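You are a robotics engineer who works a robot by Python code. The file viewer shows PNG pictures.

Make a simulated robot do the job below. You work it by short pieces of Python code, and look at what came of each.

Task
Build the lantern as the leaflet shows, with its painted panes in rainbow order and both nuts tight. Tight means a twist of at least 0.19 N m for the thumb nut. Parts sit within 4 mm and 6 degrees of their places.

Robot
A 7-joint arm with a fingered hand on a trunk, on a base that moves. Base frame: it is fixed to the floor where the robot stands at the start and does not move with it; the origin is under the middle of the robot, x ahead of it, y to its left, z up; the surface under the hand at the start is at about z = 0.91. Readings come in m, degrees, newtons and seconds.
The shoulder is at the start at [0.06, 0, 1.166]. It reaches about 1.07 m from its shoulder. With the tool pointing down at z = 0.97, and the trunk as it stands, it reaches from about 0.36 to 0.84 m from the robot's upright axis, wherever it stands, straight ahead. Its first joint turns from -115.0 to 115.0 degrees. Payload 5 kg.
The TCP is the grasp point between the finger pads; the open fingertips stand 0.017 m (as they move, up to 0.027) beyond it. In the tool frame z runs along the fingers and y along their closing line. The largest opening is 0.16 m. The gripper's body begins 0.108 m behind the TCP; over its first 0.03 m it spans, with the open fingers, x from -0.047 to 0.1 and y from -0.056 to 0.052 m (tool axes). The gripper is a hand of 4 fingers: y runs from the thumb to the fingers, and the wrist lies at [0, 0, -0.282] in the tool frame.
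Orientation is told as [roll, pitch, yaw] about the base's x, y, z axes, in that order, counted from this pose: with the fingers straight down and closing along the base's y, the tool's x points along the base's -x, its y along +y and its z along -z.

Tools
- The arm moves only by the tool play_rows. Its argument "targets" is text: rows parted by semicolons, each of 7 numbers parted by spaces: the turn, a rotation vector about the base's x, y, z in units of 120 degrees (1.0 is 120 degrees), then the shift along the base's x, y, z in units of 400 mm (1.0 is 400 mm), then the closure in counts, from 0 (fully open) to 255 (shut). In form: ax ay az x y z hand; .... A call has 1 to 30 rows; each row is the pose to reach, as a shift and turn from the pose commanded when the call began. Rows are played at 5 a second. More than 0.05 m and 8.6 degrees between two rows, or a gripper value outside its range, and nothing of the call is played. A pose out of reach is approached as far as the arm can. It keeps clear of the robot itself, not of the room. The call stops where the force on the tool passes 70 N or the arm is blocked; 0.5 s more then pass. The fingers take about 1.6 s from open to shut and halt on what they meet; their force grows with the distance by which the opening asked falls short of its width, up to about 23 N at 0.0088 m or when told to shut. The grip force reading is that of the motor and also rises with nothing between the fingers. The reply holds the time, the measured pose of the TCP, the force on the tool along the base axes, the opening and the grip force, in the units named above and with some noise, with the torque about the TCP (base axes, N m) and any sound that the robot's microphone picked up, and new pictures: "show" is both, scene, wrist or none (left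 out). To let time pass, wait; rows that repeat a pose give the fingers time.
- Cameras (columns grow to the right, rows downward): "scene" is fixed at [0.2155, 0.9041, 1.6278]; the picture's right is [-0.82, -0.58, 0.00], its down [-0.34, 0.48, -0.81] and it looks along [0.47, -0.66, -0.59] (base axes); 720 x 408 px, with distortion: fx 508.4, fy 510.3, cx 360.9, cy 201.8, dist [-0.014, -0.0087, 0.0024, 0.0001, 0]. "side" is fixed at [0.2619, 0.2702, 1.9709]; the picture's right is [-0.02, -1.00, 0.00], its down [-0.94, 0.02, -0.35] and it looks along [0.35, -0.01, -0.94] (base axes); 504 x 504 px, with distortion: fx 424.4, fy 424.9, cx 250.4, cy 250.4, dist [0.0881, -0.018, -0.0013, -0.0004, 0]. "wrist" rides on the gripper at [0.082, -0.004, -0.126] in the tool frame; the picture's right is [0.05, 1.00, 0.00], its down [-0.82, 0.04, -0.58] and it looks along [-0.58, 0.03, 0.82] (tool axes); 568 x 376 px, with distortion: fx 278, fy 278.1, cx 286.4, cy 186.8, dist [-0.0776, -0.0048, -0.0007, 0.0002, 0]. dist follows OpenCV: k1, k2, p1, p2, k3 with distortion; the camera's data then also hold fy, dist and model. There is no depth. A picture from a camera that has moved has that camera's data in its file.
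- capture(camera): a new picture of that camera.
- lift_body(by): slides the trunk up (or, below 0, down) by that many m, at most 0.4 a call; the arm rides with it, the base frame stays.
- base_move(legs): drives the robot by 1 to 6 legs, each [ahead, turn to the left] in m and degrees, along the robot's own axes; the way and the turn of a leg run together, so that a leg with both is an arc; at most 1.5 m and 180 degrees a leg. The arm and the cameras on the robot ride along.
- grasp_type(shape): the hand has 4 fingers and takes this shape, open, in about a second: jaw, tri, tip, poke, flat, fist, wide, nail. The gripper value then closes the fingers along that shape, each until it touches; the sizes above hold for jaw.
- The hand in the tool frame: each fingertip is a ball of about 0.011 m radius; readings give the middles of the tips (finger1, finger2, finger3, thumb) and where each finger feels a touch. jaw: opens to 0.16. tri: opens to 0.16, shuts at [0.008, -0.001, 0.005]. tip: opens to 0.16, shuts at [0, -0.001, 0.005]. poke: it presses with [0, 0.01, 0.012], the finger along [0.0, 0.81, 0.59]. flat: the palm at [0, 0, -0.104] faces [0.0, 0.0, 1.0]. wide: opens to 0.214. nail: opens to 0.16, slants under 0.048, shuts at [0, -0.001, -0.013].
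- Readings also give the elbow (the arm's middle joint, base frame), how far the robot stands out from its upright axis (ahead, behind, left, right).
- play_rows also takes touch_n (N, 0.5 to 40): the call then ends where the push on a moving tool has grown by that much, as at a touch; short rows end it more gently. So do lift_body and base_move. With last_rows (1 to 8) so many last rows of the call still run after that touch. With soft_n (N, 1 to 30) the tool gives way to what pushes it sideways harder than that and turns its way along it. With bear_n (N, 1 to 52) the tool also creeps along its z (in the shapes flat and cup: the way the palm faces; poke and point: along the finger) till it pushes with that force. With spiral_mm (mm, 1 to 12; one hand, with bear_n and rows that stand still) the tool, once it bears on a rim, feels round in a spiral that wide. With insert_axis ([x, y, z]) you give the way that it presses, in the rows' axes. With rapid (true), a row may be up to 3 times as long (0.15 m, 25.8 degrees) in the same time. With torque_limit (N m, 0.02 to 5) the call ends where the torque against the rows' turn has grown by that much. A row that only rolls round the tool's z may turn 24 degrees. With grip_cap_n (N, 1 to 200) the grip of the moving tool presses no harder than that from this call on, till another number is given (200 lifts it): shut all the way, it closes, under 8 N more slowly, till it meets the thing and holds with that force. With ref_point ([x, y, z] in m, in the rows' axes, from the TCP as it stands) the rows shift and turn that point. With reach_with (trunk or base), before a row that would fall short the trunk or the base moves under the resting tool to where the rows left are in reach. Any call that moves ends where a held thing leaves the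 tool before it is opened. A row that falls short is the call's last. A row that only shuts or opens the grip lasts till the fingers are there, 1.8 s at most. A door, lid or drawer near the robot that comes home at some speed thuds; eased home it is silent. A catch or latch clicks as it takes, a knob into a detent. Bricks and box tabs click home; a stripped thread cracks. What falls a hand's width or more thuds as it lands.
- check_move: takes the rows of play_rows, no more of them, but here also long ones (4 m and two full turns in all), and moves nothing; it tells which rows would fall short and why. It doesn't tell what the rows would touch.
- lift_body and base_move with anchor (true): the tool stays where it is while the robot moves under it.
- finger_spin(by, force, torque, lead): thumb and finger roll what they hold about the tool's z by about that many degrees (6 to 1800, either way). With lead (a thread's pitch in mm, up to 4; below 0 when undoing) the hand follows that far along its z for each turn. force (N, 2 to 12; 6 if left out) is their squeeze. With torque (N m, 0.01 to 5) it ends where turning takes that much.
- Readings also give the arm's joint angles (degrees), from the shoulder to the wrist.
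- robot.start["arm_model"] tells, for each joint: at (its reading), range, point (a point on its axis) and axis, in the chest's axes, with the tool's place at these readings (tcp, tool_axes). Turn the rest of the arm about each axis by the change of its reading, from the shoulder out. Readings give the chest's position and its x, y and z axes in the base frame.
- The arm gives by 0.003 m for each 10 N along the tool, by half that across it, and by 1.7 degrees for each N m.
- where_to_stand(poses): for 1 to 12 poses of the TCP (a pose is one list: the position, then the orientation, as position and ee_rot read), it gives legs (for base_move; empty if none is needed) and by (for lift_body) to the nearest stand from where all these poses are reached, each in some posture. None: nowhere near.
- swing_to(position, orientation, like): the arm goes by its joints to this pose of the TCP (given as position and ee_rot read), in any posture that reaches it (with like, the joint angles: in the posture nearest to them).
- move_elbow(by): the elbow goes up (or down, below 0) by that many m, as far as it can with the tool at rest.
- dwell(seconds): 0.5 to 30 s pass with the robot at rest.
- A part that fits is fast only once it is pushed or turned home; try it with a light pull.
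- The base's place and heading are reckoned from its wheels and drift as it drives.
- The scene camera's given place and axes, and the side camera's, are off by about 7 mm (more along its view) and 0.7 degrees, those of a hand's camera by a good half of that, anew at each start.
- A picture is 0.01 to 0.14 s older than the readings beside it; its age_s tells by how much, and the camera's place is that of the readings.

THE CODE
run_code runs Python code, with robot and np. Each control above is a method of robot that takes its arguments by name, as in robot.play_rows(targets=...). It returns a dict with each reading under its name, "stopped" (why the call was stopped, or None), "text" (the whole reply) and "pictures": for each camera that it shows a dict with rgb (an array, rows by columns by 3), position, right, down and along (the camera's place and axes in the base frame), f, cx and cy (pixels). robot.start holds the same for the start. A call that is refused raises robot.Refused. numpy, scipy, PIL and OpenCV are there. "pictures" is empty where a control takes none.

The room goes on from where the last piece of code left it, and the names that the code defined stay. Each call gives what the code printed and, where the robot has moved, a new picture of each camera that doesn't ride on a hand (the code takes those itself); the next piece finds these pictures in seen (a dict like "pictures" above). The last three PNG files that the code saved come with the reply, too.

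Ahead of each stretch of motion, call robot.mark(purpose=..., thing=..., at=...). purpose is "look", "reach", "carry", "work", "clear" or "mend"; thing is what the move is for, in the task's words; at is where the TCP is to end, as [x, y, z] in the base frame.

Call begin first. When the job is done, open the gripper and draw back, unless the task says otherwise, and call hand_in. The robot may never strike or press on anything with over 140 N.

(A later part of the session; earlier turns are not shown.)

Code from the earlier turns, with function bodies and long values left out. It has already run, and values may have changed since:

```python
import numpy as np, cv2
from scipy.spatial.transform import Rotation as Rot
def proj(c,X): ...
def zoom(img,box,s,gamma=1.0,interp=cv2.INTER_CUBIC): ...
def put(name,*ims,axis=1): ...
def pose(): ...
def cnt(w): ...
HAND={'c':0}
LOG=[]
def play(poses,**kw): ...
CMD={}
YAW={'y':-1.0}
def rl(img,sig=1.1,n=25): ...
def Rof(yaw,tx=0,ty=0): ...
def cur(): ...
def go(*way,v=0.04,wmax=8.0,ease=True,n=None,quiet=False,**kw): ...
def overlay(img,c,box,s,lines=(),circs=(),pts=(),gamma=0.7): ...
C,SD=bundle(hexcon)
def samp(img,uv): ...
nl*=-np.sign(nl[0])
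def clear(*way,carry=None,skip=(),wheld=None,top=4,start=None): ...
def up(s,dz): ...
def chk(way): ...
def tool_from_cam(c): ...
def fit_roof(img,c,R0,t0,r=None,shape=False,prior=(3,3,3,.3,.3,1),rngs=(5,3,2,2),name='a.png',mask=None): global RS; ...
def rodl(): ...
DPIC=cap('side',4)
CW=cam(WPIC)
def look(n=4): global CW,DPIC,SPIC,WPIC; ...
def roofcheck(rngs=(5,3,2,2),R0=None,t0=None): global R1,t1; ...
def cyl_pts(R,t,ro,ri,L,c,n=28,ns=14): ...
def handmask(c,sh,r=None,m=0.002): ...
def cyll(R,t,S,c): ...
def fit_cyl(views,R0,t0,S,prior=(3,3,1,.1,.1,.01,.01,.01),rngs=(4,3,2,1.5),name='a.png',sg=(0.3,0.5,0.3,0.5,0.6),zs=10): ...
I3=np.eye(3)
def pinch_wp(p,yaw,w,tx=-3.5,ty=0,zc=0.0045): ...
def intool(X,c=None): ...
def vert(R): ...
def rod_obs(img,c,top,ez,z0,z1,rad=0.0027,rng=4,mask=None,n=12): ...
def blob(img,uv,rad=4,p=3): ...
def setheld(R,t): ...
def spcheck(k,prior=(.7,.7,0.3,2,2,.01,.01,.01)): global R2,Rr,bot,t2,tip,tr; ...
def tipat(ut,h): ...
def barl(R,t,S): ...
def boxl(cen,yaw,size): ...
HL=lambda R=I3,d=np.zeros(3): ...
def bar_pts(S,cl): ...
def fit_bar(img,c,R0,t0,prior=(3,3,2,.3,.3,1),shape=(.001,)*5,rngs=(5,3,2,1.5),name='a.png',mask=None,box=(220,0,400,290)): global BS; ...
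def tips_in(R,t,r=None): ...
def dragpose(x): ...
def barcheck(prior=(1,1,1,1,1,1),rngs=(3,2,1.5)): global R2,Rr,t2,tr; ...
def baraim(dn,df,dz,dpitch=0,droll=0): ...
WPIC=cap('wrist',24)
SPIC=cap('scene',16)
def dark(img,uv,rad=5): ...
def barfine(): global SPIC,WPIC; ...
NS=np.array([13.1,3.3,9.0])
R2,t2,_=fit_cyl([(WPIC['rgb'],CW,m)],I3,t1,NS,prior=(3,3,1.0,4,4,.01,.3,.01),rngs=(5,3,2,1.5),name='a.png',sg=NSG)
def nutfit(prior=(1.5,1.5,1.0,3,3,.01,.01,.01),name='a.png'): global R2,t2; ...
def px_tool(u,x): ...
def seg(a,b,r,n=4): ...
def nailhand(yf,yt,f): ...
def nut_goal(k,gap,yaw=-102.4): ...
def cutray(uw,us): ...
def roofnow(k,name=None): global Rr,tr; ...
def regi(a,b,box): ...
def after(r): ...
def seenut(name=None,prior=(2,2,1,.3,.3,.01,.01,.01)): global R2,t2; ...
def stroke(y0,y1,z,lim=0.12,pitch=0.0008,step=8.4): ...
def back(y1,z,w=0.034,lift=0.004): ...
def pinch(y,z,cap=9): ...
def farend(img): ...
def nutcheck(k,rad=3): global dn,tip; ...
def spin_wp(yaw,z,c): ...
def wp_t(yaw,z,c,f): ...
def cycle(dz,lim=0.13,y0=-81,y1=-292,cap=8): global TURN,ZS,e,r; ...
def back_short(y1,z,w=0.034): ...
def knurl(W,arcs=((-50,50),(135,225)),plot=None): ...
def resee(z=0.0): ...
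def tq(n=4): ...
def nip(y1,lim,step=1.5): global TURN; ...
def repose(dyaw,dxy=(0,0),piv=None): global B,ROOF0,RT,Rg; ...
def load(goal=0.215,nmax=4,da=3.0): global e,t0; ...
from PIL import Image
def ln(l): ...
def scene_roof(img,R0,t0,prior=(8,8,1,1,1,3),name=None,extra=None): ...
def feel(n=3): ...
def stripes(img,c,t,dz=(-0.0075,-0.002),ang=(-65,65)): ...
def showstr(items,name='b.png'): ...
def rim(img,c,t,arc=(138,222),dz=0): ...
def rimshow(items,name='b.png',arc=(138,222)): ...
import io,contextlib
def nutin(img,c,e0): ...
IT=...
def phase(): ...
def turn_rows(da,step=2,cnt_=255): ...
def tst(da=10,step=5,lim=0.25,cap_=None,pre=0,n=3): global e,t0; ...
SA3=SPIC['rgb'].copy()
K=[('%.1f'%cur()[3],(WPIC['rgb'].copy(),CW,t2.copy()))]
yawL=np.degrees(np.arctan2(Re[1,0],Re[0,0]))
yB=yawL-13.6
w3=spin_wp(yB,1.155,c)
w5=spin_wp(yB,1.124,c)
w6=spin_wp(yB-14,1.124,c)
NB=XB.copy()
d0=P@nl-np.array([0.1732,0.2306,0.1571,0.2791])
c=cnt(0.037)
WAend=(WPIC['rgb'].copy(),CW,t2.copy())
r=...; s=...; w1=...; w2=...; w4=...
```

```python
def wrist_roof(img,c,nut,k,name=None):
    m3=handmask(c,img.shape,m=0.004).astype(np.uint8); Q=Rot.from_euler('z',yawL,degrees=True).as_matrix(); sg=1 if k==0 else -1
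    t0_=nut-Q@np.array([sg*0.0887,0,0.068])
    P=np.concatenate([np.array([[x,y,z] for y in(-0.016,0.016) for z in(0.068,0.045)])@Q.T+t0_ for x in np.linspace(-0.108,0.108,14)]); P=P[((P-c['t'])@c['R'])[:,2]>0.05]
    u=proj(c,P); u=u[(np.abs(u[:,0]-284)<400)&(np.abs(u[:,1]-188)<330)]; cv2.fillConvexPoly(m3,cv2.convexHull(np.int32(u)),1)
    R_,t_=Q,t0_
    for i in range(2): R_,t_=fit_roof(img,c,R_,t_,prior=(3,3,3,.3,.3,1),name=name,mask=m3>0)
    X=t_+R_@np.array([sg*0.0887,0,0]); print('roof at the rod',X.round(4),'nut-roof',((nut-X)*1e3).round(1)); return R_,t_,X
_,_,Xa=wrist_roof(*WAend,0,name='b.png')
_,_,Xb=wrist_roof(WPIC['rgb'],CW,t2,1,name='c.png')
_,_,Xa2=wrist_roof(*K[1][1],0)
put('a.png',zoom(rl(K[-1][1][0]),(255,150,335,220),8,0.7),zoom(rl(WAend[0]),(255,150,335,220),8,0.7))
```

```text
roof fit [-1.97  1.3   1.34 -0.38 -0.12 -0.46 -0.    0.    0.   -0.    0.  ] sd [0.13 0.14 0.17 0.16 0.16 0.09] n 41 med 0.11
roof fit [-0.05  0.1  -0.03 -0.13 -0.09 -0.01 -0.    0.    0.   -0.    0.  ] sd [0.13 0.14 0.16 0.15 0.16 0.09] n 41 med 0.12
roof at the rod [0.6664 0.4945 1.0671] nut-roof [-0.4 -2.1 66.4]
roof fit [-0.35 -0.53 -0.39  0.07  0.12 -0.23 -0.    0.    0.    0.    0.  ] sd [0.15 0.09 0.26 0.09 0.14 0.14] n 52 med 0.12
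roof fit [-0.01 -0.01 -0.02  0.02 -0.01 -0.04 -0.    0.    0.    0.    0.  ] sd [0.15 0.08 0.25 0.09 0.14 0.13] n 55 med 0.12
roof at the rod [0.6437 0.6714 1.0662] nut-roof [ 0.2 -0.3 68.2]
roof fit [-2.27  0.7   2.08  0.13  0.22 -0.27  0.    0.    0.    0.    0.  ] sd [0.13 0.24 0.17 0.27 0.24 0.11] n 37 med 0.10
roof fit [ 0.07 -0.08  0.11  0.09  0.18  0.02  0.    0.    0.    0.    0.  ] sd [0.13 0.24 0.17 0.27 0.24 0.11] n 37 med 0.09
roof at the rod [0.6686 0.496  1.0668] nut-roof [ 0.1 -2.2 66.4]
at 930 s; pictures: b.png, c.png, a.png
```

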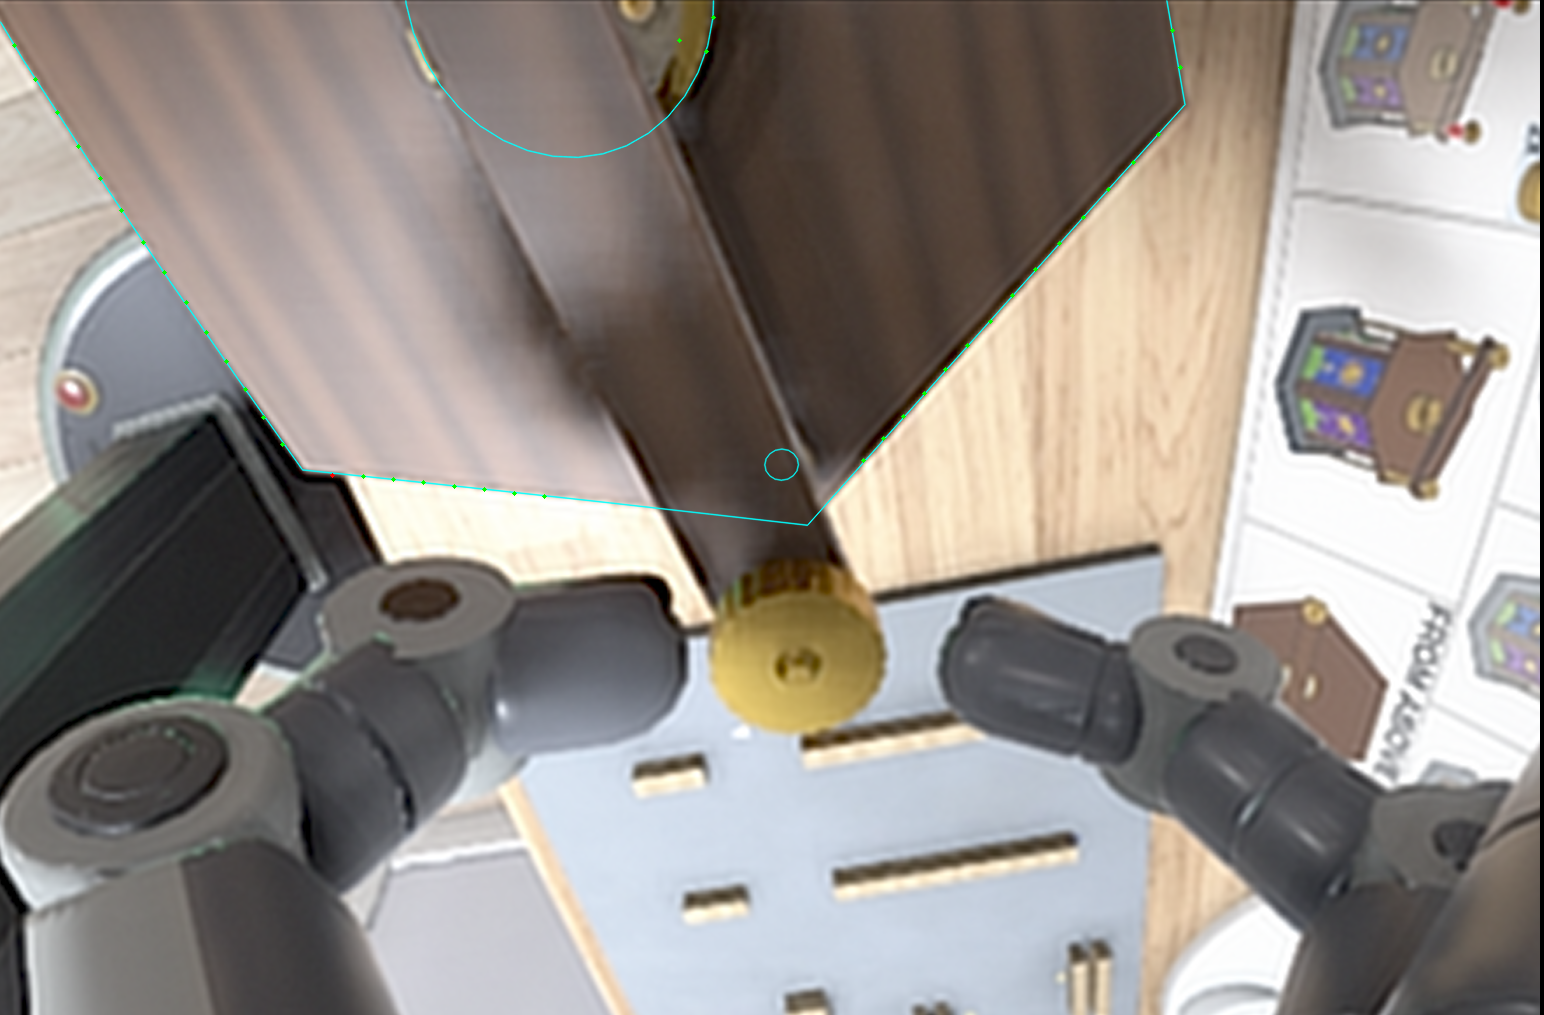

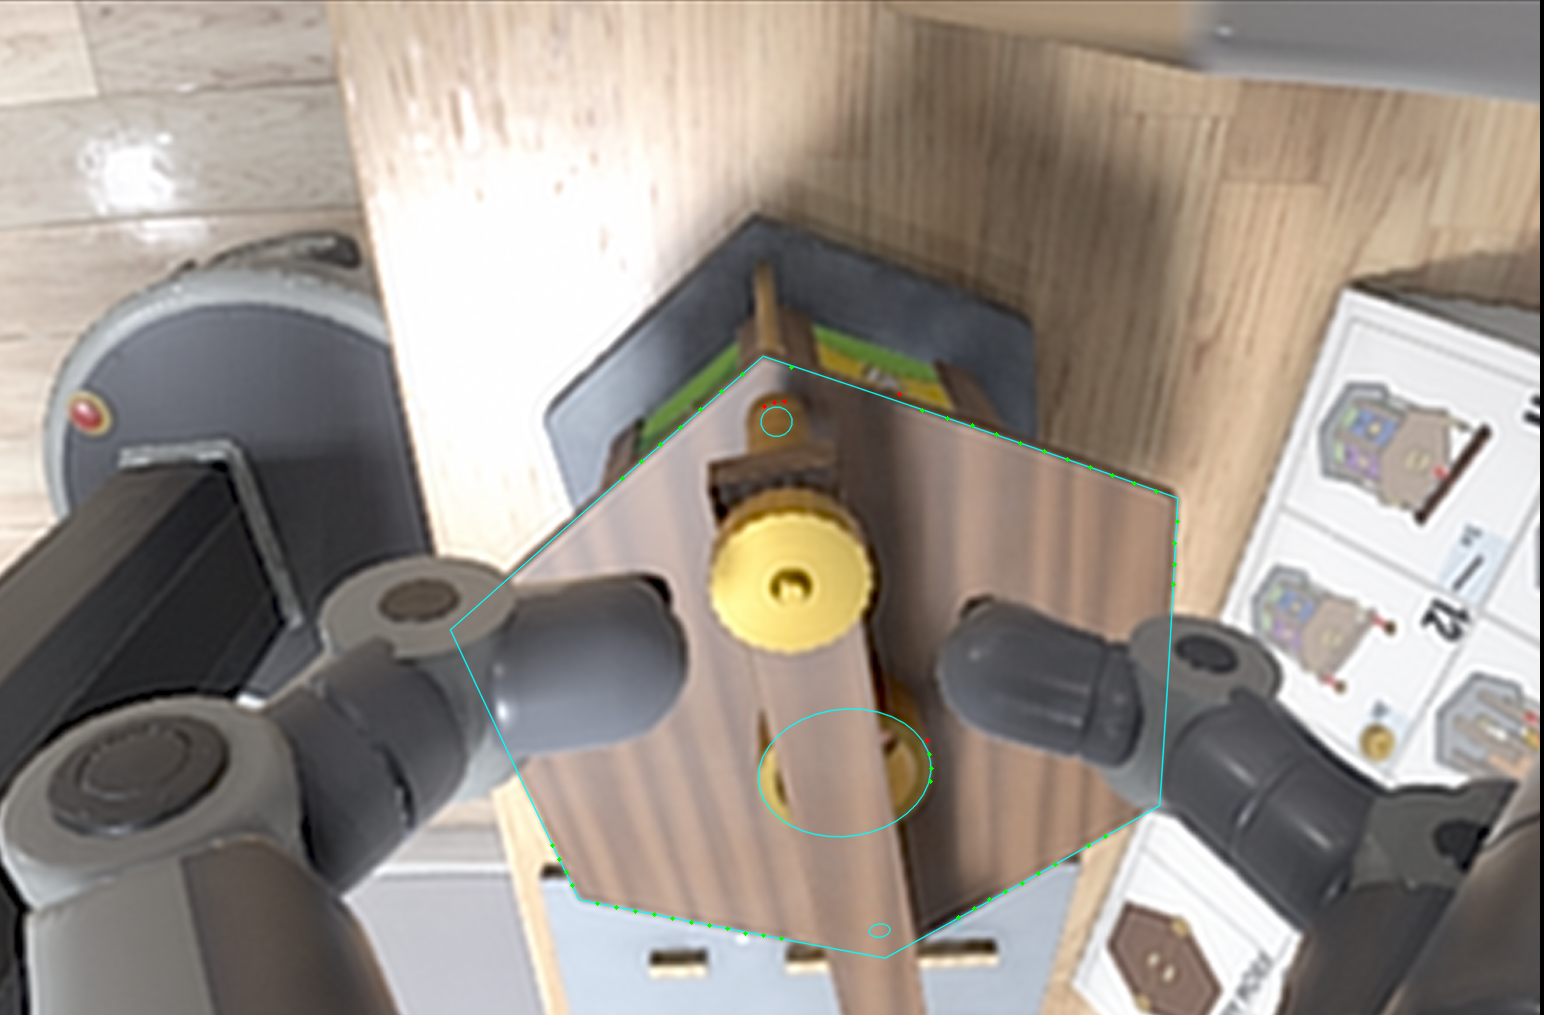

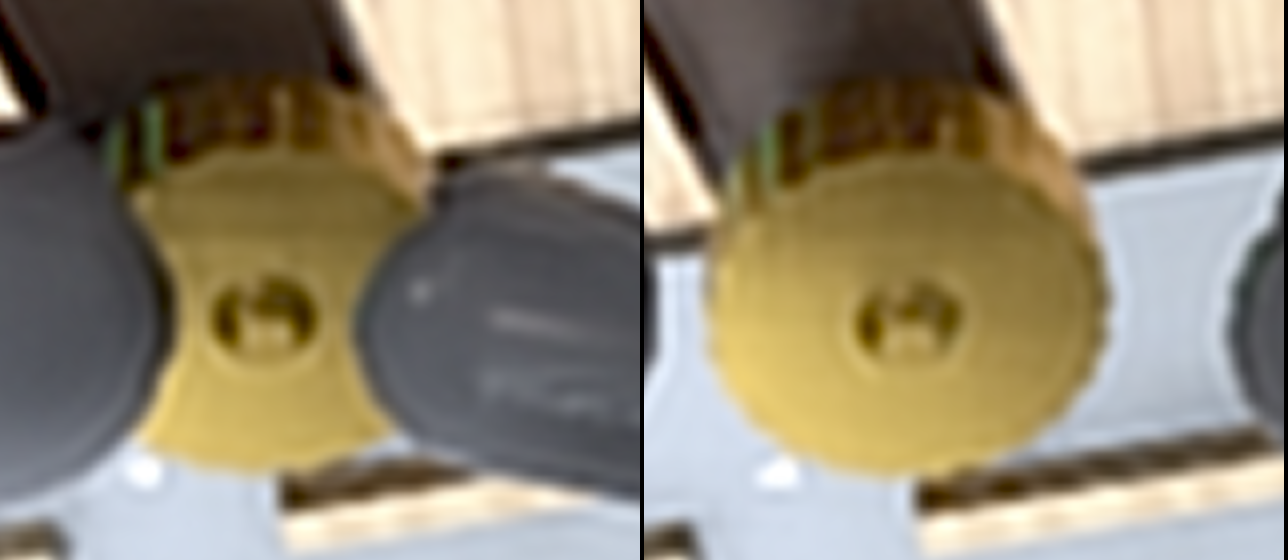

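```python
def rim2(img,c,t,arc,ch=(1,1,0)):
    p,Rt=tool_from_cam(c); ex=Rt[:,0].copy(); ex[2]=0; ex/=np.linalg.norm(ex); ey=np.cross([0,0,1],ex)
    th=np.radians(np.arange(arc[0],arc[1]+.1,0.5)); rr=np.arange(11.6,14.4,0.05)*1e-3
    P=t+rr[:,None,None]*(np.cos(th)[None,:,None]*ex+np.sin(th)[None,:,None]*ey)
    g=samp(img,proj(c,P.reshape(-1,3)).reshape(len(rr),len(th),2))@np.array(ch,float)
    from scipy.ndimage import gaussian_filter1d as gf
    g0=gf(g,14,axis=1,mode='nearest'); gr=np.gradient(g0,axis=0); s=-((g-g0)*gr).sum(0); wt=(gr*gr).sum(0)
    w=np.hanning(len(th))**0.3; A=(s*w*np.exp(-24j*th)).sum()/(wt*w).sum()*2*0.05
    return round(float(-np.degrees(np.angle(-A))/24),1),round(float(abs(A)),3)
for lab,(img,c_,t_) in [('B now',(WPIC['rgb'],CW,t2)),('A end',WAend),('WB1',IT[3][1])]+K:
    print(lab,[rim2(img,c_,t_,a,ch) for ch in((1,1,0),(1,1,-2)) for a in((-50,50),(110,180),(180,250),(140,220))])
```

```text
B now [(-4.4, 0.095), (-4.6, 0.087), (-7.2, 0.062), (-5.5, 0.079), (-3.6, 0.036), (-5.5, 0.033), (-5.7, 0.038), (-6.2, 0.045)]
A end [(3.1, 0.135), (-2.4, 0.677), (6.2, 0.114), (-7.2, 0.137), (1.5, 0.07), (3.9, 0.048), (3.5, 0.075), (3.6, 0.065)]
WB1 [(3.5, 0.095), (5.8, 0.067), (4.3, 0.067), (5.5, 0.056), (3.6, 0.035), (5.6, 0.035), (4.7, 0.029), (5.8, 0.033)]
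-87.0 [(7.3, 0.197), (-5.8, 0.217), (-3.6, 0.013), (6.0, 0.061), (7.4, 0.124), (3.7, 0.042), (6.8, 0.031), (6.0, 0.047)]
-90.0 [(6.9, 0.197), (-6.8, 0.51), (-2.9, 0.084), (-7.3, 0.099), (6.3, 0.111), (5.6, 0.04), (6.5, 0.045), (7.0, 0.061)]
-102.0 [(-0.6, 0.173), (6.2, 0.172), (0.3, 0.035), (-6.6, 0.046), (0.1, 0.118), (-3.5, 0.041), (-0.3, 0.045), (-0.6, 0.085)]
-108.0 [(6.3, 0.155), (-2.0, 1.032), (-3.9, 0.108), (-3.5, 0.244), (4.3, 0.084), (5.8, 0.043), (6.1, 0.092), (6.6, 0.061)]
at 930 s; pictures: none, as the robot has not moved
```

```python
def nut_by_roof(k):
    with contextlib.redirect_stdout(io.StringIO()): _,_,X=wrist_roof(WPIC['rgb'],CW,t2,k)
    v=t2-CW['t']; Y=CW['t']+v*(X[2]+0.0664-CW['t'][2])/v[2]; eq=intool(Y); print('roof z %.4f'%X[2],'nut by roof',eq.round(1)); return eq
eq=nut_by_roof(1)
CMD['p']=pose()[0]; Xn=CMD['p']+CMD['R']@eq*1e-3; yG=-100.5; Rn=Rof(yG,-3,0)
s=cur(); s[3:6]=[yG,-3,0]; s[:3]=Xn-Rn@np.array([-0.2,-2.3,-13.6])*1e-3; print(s)
wm=s.copy(); wm[2]+=0.010
r=go(wm,s,v=0.006); print(ln(r))
look(12); e=resee(-0.0155); e=seenut(); eq=nut_by_roof(1); print([rim2(WPIC['rgb'],CW,t2,a) for a in((-50,50),(140,220))]); p,R=pose(); print(p-CMD['p'])
put('a.png',overlay(rl(WPIC['rgb']),CW,(205,125,375,270),6,cyll(R2,t2,NS,CW)))
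```

```text
roof z 1.0662 nut by roof [ 1.9 -3.7  4.9]
[   0.6496    0.6723    1.1224 -100.5      -3.        0.      196.    ]
{'stopped': None, 'time': 931.1, 'position': [0.651, 0.6705, 1.1246], 'ee_rot': [3.0, -0.1, -100.3], 'force': [-0.5, -1.0, -0.1], 'torque': [-0.01, 0.01, -0.03], 'grip_width': 0.0364, 'finger_force': 0.1}
931.1 nail yaw -100.3 z 1.1246 F [-0.5, -1.0, -0.1] mF None Tz -0.03 w 0.0364 ff 0.1 | f2 [0.4, 28.6, -12.6] th [0.7, -30.7, -13.4] | t2 None tt None 
cyl fit [-1.8   1.33 -1.26  0.09  0.01 -0.   -0.    0.  ] sd [0.05 0.25 0.36 0.26 0.27 0.01 0.01 0.01] n [42] med [0.18] t [0.6447 0.6704 1.1355]
nut in tool [  1.5  -4.1 -14.4]
cyl fit [-0.01 -0.11 -0.17  0.06  0.01 -0.   -0.    0.  ] sd [0.05 0.25 0.36 0.26 0.27 0.01 0.01 0.01] n [42] med [0.18] t [0.6447 0.6703 1.1353]
nut in tool [  1.4  -4.1 -14.2]
roof z 1.0670 nut by roof [ -0.   -4.  -12.2]
[(0.1, 0.102), (-0.8, 0.066)]
[ 0.0014 -0.0018  0.0022]
at 931 s; pictures: scene, side, a.png
```

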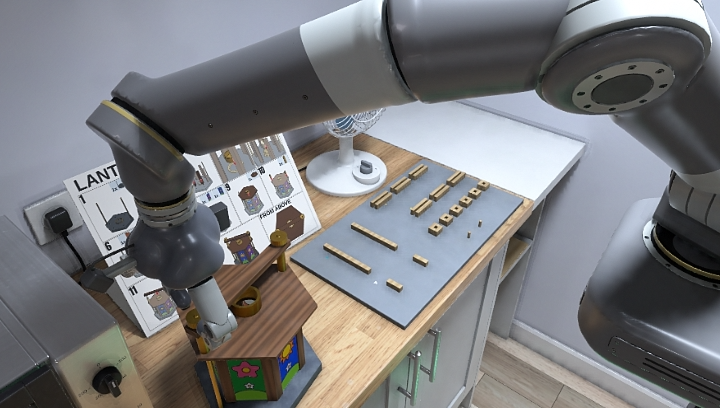

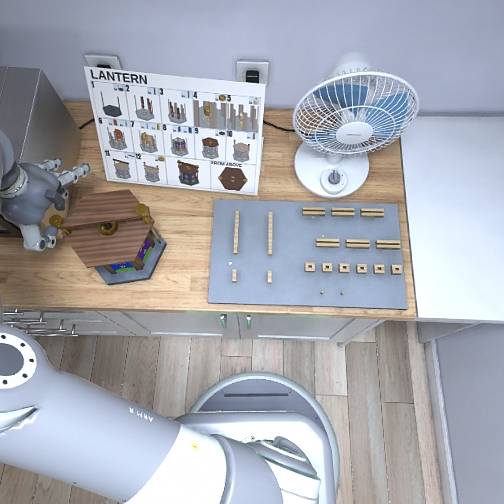

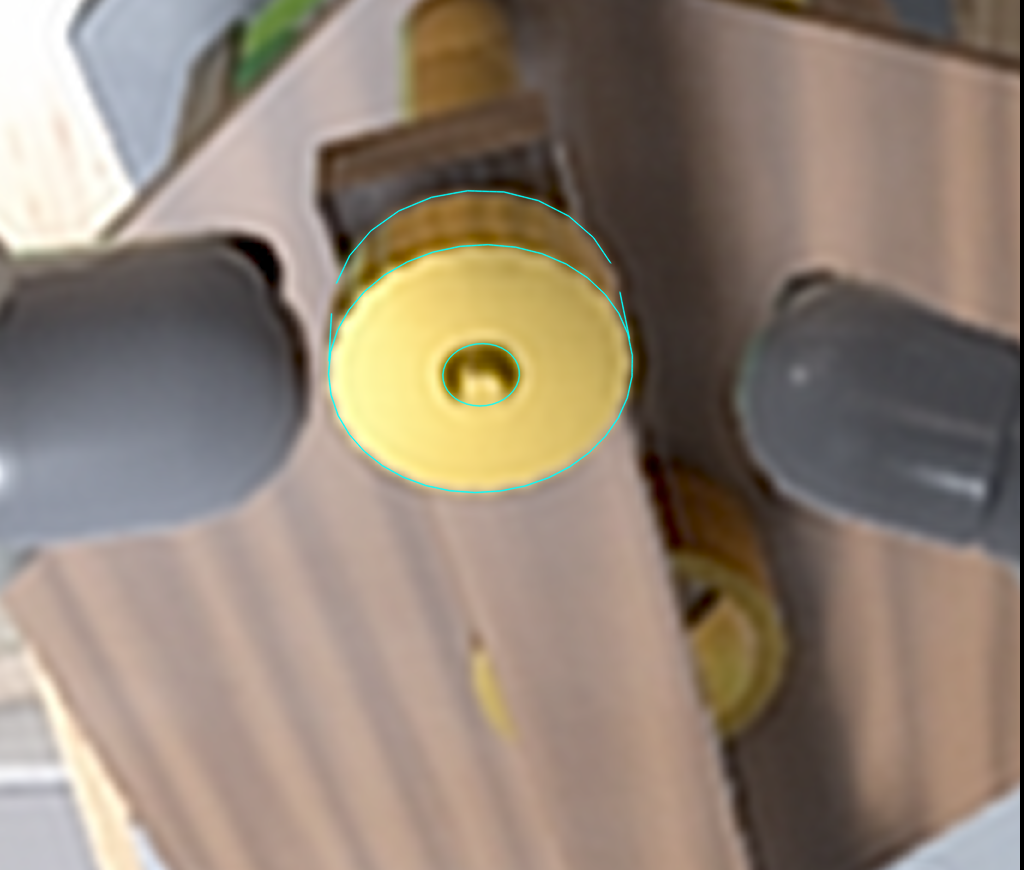

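```python
robot.mark(purpose="work",thing="second thumb nut",at=[float(x) for x in pose()[0]])
pt=CMD['p']+CMD['R']@np.array([0.0005,-0.0013,0.0011])
r=play([(pt,CMD['R'],HAND['c'])]*2+[(pt,CMD['R'],255)]*6,grip_cap_n=10); print(ln(r))
t0=feel(3); print([ (l['force'],l['position'][2]) for l in LOG[-3:]]); look(12); e=seenut(); eq=nut_by_roof(1); print([rim2(WPIC['rgb'],CW,t2,a) for a in((-45,45),(140,220))])
put('a.png',overlay(rl(WPIC['rgb']),CW,(205,125,375,270),6,cyll(R2,t2,NS,CW)))
```

```text
933.9 nail yaw -100.3 z 1.1232 F [0.3, -1.1, -0.1] mF [0.2, -0.26, 0.16] Tz 0.02 w 0.0177 ff 10.3 | f2 [0.3, 16.7, -11.9] th [-0.1, -24.7, -14.2] | t2 [-0.1, 9.3, -12.0] tt [-0.3, -14.8, -13.0] 
tz [0.03, -0.01, -0.03] F [ 0.2 -0.3  0.3] w 0.0177 ff 10.4 tips [  0.3  16.7 -11.9] [ -0.1 -24.7 -14.2]
[[  0.8   8.9 -12.4   0.3 -14.9 -12.2]
 [  0.2   8.5 -11.8   0.2 -15.4 -12.4]
 [ -0.1   9.1 -12.5  -0.4 -15.6 -13.5]]
mean x 0.2  dx -0.3  sep 24.1  z -12.2 -12.7
[([0.7, 0.1, 0.1], 1.1232), ([0.5, -0.5, 0.5], 1.1232), ([1.0, 0.1, 0.1], 1.1232)]
cyl fit [ 1.1  -1.11  0.25 -0.14  0.03  0.   -0.    0.  ] sd [0.09 0.36 0.49 0.28 0.28 0.01 0.01 0.01] n [32] med [0.35] t [0.6448 0.6708 1.1332]
nut in tool [  0.5  -2.8 -14.4]
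roof z 1.0654 nut by roof [ -0.5  -2.7 -13. ]
[(-0.4, 0.1), (-1.3, 0.067)]
at 935 s; pictures: scene, side, a.png
```

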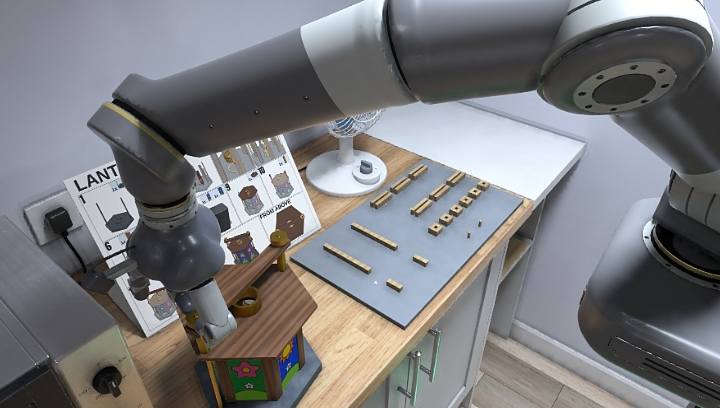

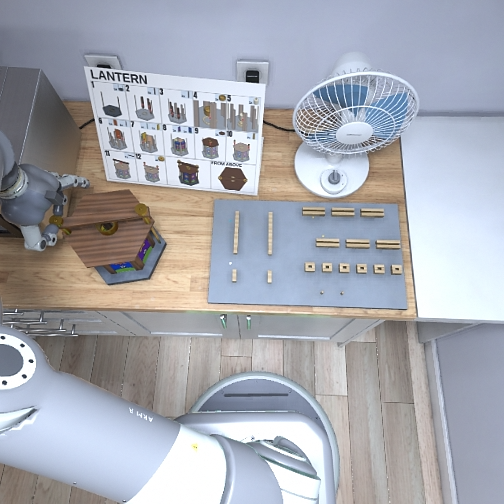

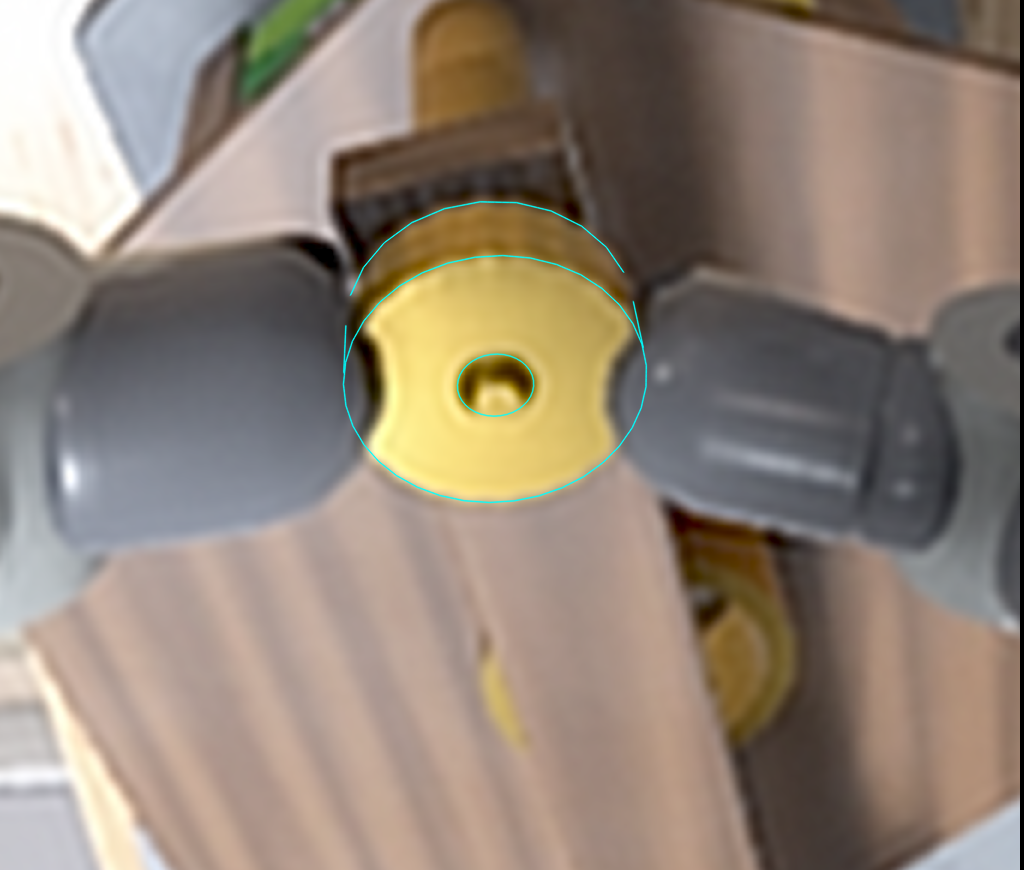

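```python
SB3=SPIC['rgb'].copy(); KB=[('%.1f'%cur()[3],(WPIC['rgb'].copy(),CW,t2.copy()))]
e=np.array([0,-2.7,-14.0])
def tstB(da,step,lim,cap_,pre,dz=0,n=4):
    global e,t0
    y0=cur()[3]; rows=[(p_+[0,0,dz],R_,c_) for p_,R_,c_ in [(CMD['p'],CMD['R'],255)]*pre+turn_rows(-da,step)]
    r=play(rows,torque_limit=lim,grip_cap_n=cap_); YAW['y']=y0-da/2; YAW['y']=cur()[3]; print(ln(r))
    t0=feel(n); print([ (l['force'],l['position'][2]) for l in LOG[-n:]]); look(12); e=seenut(); print('phase',[rim2(WPIC['rgb'],CW,t2,a) for a in((-45,45),(140,220))])
    KB.append(('%.1f'%cur()[3],(WPIC['rgb'].copy(),CW,t2.copy()))); print('lantern',regi(SB3,SPIC['rgb'],(215,350,300,400)),regi(SB3,SPIC['rgb'],(268,226,296,275)))
    put('a.png',*[zoom(rl(k[1][0]),(250,150,330,220),8,0.8) for k in KB[-2:]]); return r
r=tstB(4,2,0.24,17,3,dz=-0.0006)
```

```text
936.6 nail yaw -104.1 z 1.1229 F [0.5, -1.9, 0.4] mF None Tz 0.12 w 0.0166 ff 16.8 | f2 [0.3, 16.7, -11.9] th [0.2, -24.7, -13.6] | t2 [0.3, 10.1, -12.0] tt [1.5, -14.5, -14.2] 
tz [0.09, 0.17, 0.13, 0.11] F [-0.  -1.5  0.2] w 0.0166 ff 17.1 tips [  0.3  16.7 -11.9] [  0.2 -24.7 -13.6]
[[  0.4   9.5 -12.1   1.  -14.6 -14.5]
 [ -0.2   9.8 -11.6   1.4 -13.7 -13.8]
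 [ -0.4   9.9 -12.6   0.8 -14.4 -13.9]
 [  0.1  10.5 -12.2   0.7 -13.9 -14. ]]
mean x 0.5  dx 1.0  sep 24.1  z -12.1 -14.0
[([-0.2, -1.1, 0.4], 1.1229), ([0.6, -1.5, 1.0], 1.1229), ([-0.3, -1.4, 0.5], 1.1229), ([-0.8, -1.3, 0.8], 1.1229)]
cyl fit [ 0.5  -0.21  0.39 -0.18  0.05  0.   -0.    0.  ] sd [0.09 0.35 0.48 0.28 0.28 0.01 0.01 0.01] n [31] med [0.23] t [0.6444 0.6695 1.1346]
nut in tool [  0.4  -2.2 -14.7]
phase [(3.8, 0.079), (2.2, 0.105)]
lantern (0.999, array([-0.,  0.])) (1.0, array([ 0., -0.]))
at 939 s; pictures: scene, side, a.png
```

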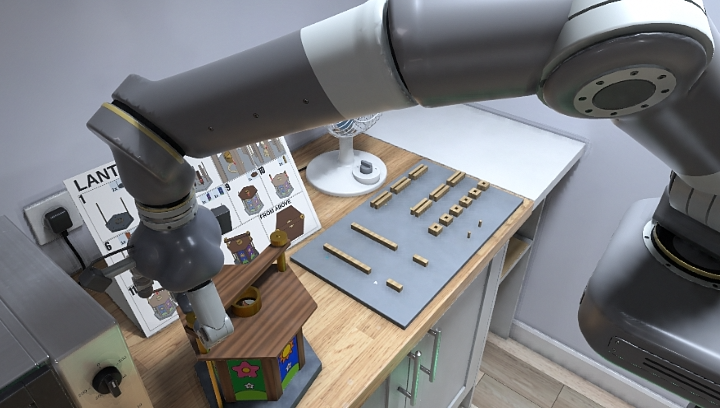

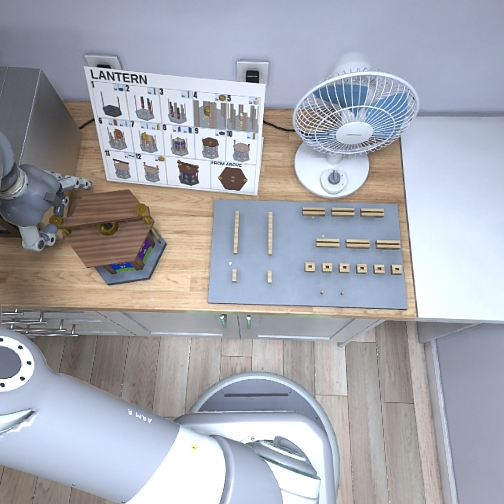

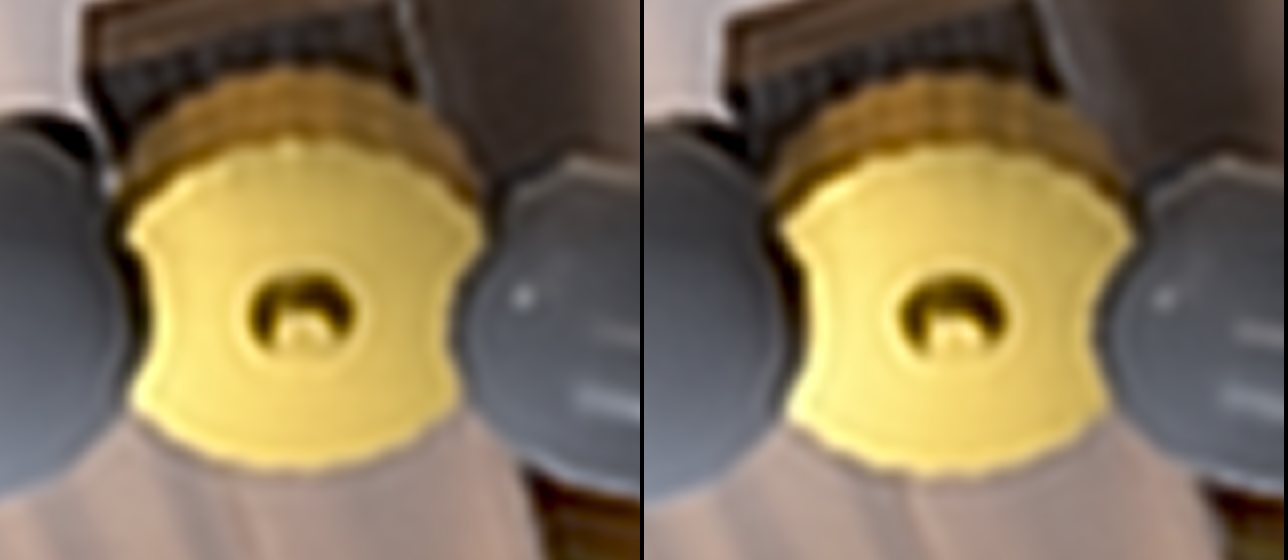

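```python
e=np.array([0,-2.3,-14.0])
r=tstB(4,2,0.17,200,3)
```

```text
939.9 nail yaw -107.9 z 1.1229 F [0.7, -2.1, 0.7] mF None Tz 0.22 w 0.0162 ff 22.6 | f2 [0.3, 16.7, -11.9] th [0.2, -24.7, -13.6] | t2 [-0.7, 10.8, -12.6] tt [0.9, -15.3, -13.7] 
tz [0.21, 0.24, 0.21, 0.23] F [ 0.4 -1.   0.5] w 0.0162 ff 22.6 tips [  0.3  16.7 -11.9] [  0.2 -24.7 -13.6]
[[ -0.5  10.2 -11.5   0.8 -14.8 -14.4]
 [ -1.8   9.9 -12.3   0.5 -15.2 -13.9]
 [ -1.2  10.3 -11.9   0.9 -15.4 -13.5]
 [ -1.5   9.5 -12.5   1.8 -15.2 -14.3]]
mean x -0.1  dx 2.2  sep 25.1  z -12.1 -14.0
[([0.1, -1.8, 0.2], 1.1229), ([0.4, -1.3, 0.4], 1.1229), ([-1.3, -1.6, 0.6], 1.1228), ([0.3, -1.3, -0.4], 1.1228)]
cyl fit [-0.13  0.03  0.37 -0.06  0.06  0.   -0.    0.  ] sd [0.11 0.35 0.49 0.28 0.28 0.01 0.01 0.01] n [28] med [0.2] t [0.6439 0.6708 1.135 ]
nut in tool [  0.4  -2.3 -15.1]
phase [(6.6, 0.082), (6.5, 0.087)]
lantern (0.999, array([-0.01,  0.02])) (1.0, array([ 0., -0.]))
at 942 s; pictures: scene, side, a.png
```

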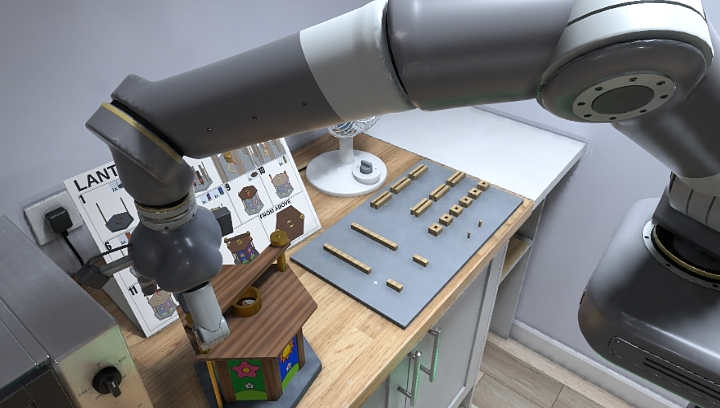

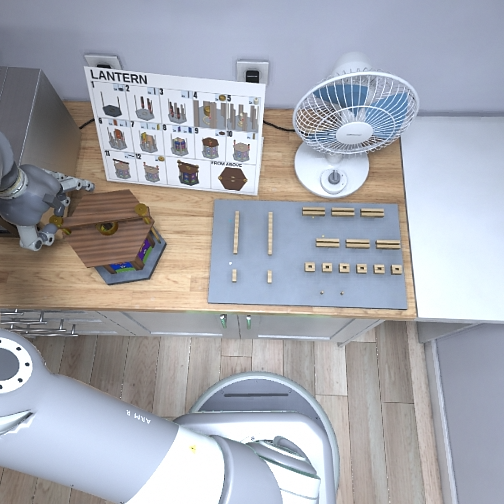

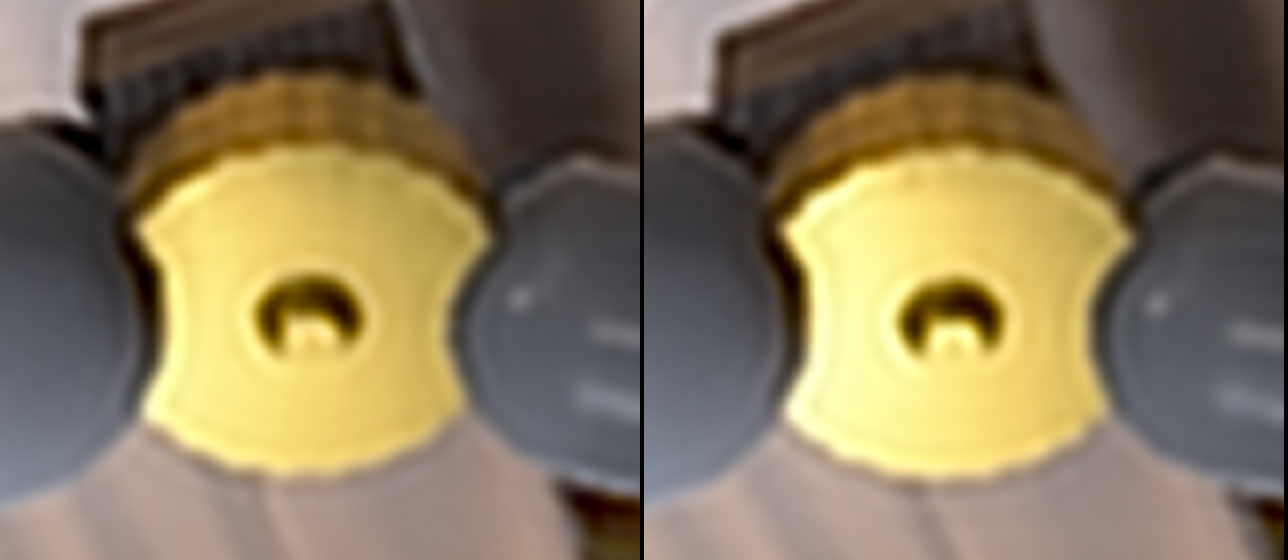

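```python
e=np.array([0,-2.3,-14.0])
r=tstB(2.5,1.3,0.08,200,0,n=5)
```

```text
942.7 nail yaw -110.3 z 1.1229 F [-0.9, -1.3, 1.0] mF None Tz 0.3 w 0.0162 ff 22.8 | f2 [0.3, 16.7, -11.9] th [0.2, -24.7, -13.6] | t2 [-0.9, 10.5, -12.3] tt [1.0, -15.2, -13.9] 
tz [0.33, 0.3, 0.32, 0.29, 0.32] F [-0.5 -1.   0.4] w 0.0162 ff 23.2 tips [  0.3  16.7 -11.9] [  0.2 -24.7 -13.6]
[[ -1.2  10.2 -12.1   1.1 -14.8 -14.6]
 [ -0.8  10.2 -12.1   0.9 -14.7 -13.4]
 [ -1.2  10.5 -11.7   1.6 -15.9 -14.5]
 [ -1.2  10.4 -12.5   0.8 -15.2 -14.2]
 [ -1.4  10.1 -11.7   1.2 -14.6 -14.2]]
mean x -0.0  dx 2.3  sep 25.3  z -12.0 -14.2
[([-0.1, -1.3, -0.3], 1.1229), ([-0.4, -0.4, 0.9], 1.1229), ([-1.0, -0.9, 0.9], 1.1229), ([-0.2, -1.2, 0.4], 1.1229), ([-1.2, -1.2, -0.5], 1.1229)]
cyl fit [ 0.03 -0.46 -0.23 -0.04 -0.02  0.   -0.    0.  ] sd [0.12 0.35 0.48 0.28 0.29 0.01 0.01 0.01] n [30] med [0.24] t [0.6442 0.6715 1.1343]
nut in tool [ -0.   -2.2 -14.9]
phase [(-5.4, 0.114), (-6.2, 0.115)]
lantern (1.0, array([-0., -0.])) (1.0, array([ 0.  , -0.01]))
at 945 s; pictures: scene, side, a.png
```

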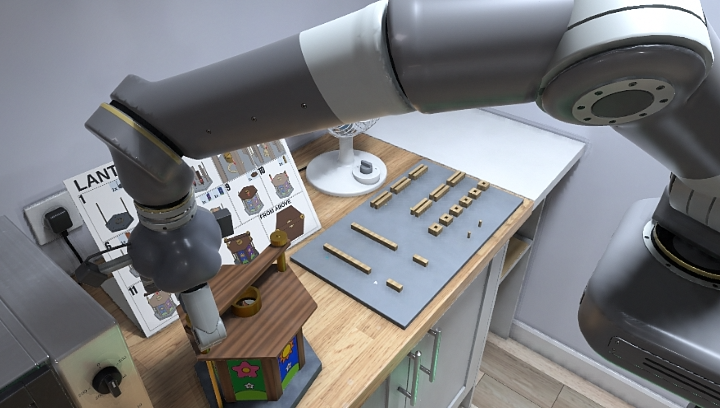

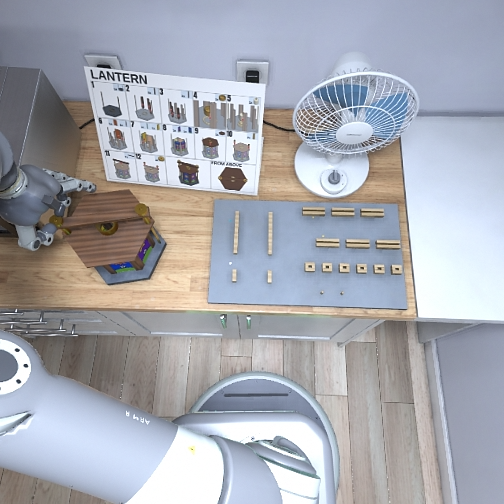

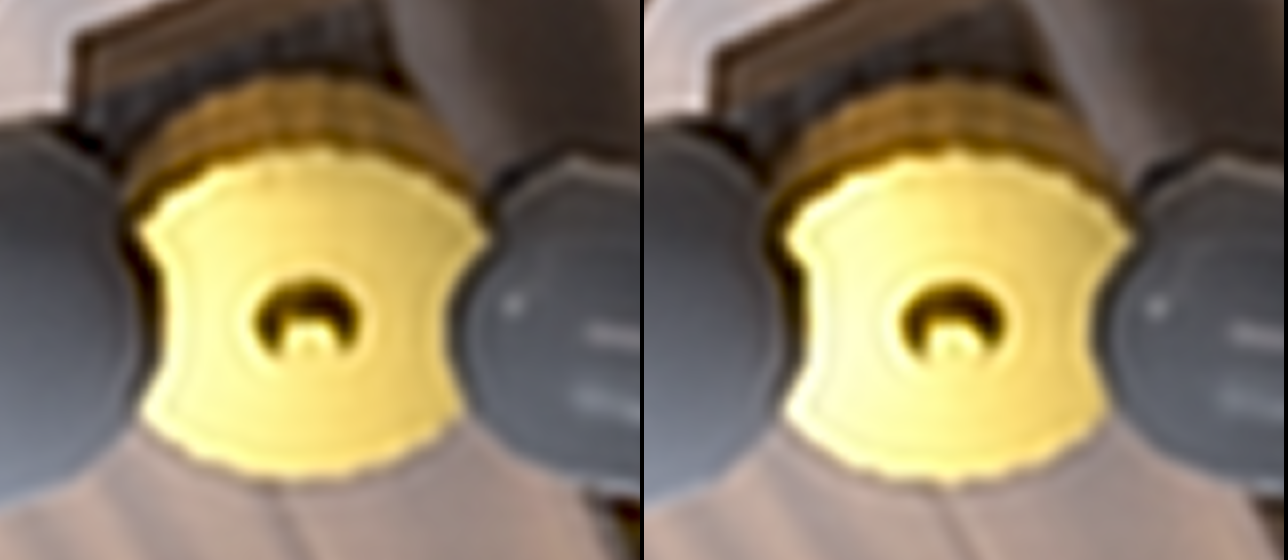

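```python
c=cnt(0.040); s=cur(); s[6]=c
w1=up(s,0.025); w2=up(s,0.07); w2[6]=cnt(0.06); w3=up(s,0.19); w3[0]-=0.02; w3[1]-=0.02; w3[6]=0; w3[3]+=8; w3[4]=0
print(proj(C['S'],w3[:3]),proj(C['D'],w3[:3]))
ok=chk([w1,w2,w3]); clear(w1,w2,w3,start=s,top=4,skip=('nut180','bar','rod180','sp180'))
if ok:
    robot.mark(purpose="clear",thing="second thumb nut",at=[float(x) for x in w3[:3]])
    r=play([(CMD['p'],CMD['R'],c)],grip_cap_n=200); print(ln(r))
    look(10); e=seenut(); print('phase',[rim2(WPIC['rgb'],CW,t2,a) for a in((-45,45),(140,220))])
    if r['grip_width']>0.034 and not r['stopped']:
        r=go(w1,w2,w3,v=0.035); print(ln(r),r['joint angles'])
look(16)
put('a.png',zoom(rl(SPIC['rgb']),(160,215,345,408),5))
put('b.png',zoom(rl(DPIC['rgb']),(45,170,190,300),7))
Image.fromarray(np.uint8(np.clip(rl(WPIC['rgb']),0,255))).resize((1420,940),Image.BICUBIC).save('c.png')
```

```text
[188.5179 199.4486] [ 18.7728 186.044 ]
every row is in reach
clear: hand-roof 53mm @0.00 [-2.0, -30.0, -11.0]; hand-chim 64mm @0.00 [-2.0, 27.0, -9.0]; hand-post180 66mm @0.00 [-2.0, 27.0, -9.0]; hand-oven 66mm @0.00 [37.0, 71.0, -58.0]
947.0 nail yaw -110.9 z 1.1227 F [-0.8, -0.8, -0.5] mF [0.12, -0.15, 0.37] Tz 0.0 w 0.0404 ff 0.0 | f2 [0.4, 30.8, -12.0] th [0.1, -33.6, -14.1] | t2 None tt None 
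cyl fit [-0.13  0.36  0.97 -0.08  0.1   0.   -0.    0.  ] sd [0.08 0.25 0.35 0.26 0.27 0.01 0.01 0.01] n [41] med [0.18] t [0.6451 0.6709 1.1354]
nut in tool [  0.2  -2.4 -15.8]
phase [(-4.7, 0.086), (-3.9, 0.089)]
{'stopped': None, 'time': 949.1, 'position': [0.6258, 0.6515, 1.3125], 'ee_rot': [-0.1, -0.2, -103.1], 'force': [0.5, -0.1, 0.5], 'torque': [0.0, -0.03, -0.01], 'grip_width': 0.1436, 'finger_force': 0.0}
949.1 nail yaw -103.1 z 1.3125 F [0.5, -0.1, 0.5] mF None Tz -0.01 w 0.1436 ff 0.0 | f2 [0.2, 87.5, 7.3] th [-0.5, -86.7, 5.2] | t2 None tt None  [-69.7, 38.9, -50.5, 68.1, -3.2, 103.4, 3.4]
at 949 s; pictures: scene, side, a.png, b.png, c.png
```

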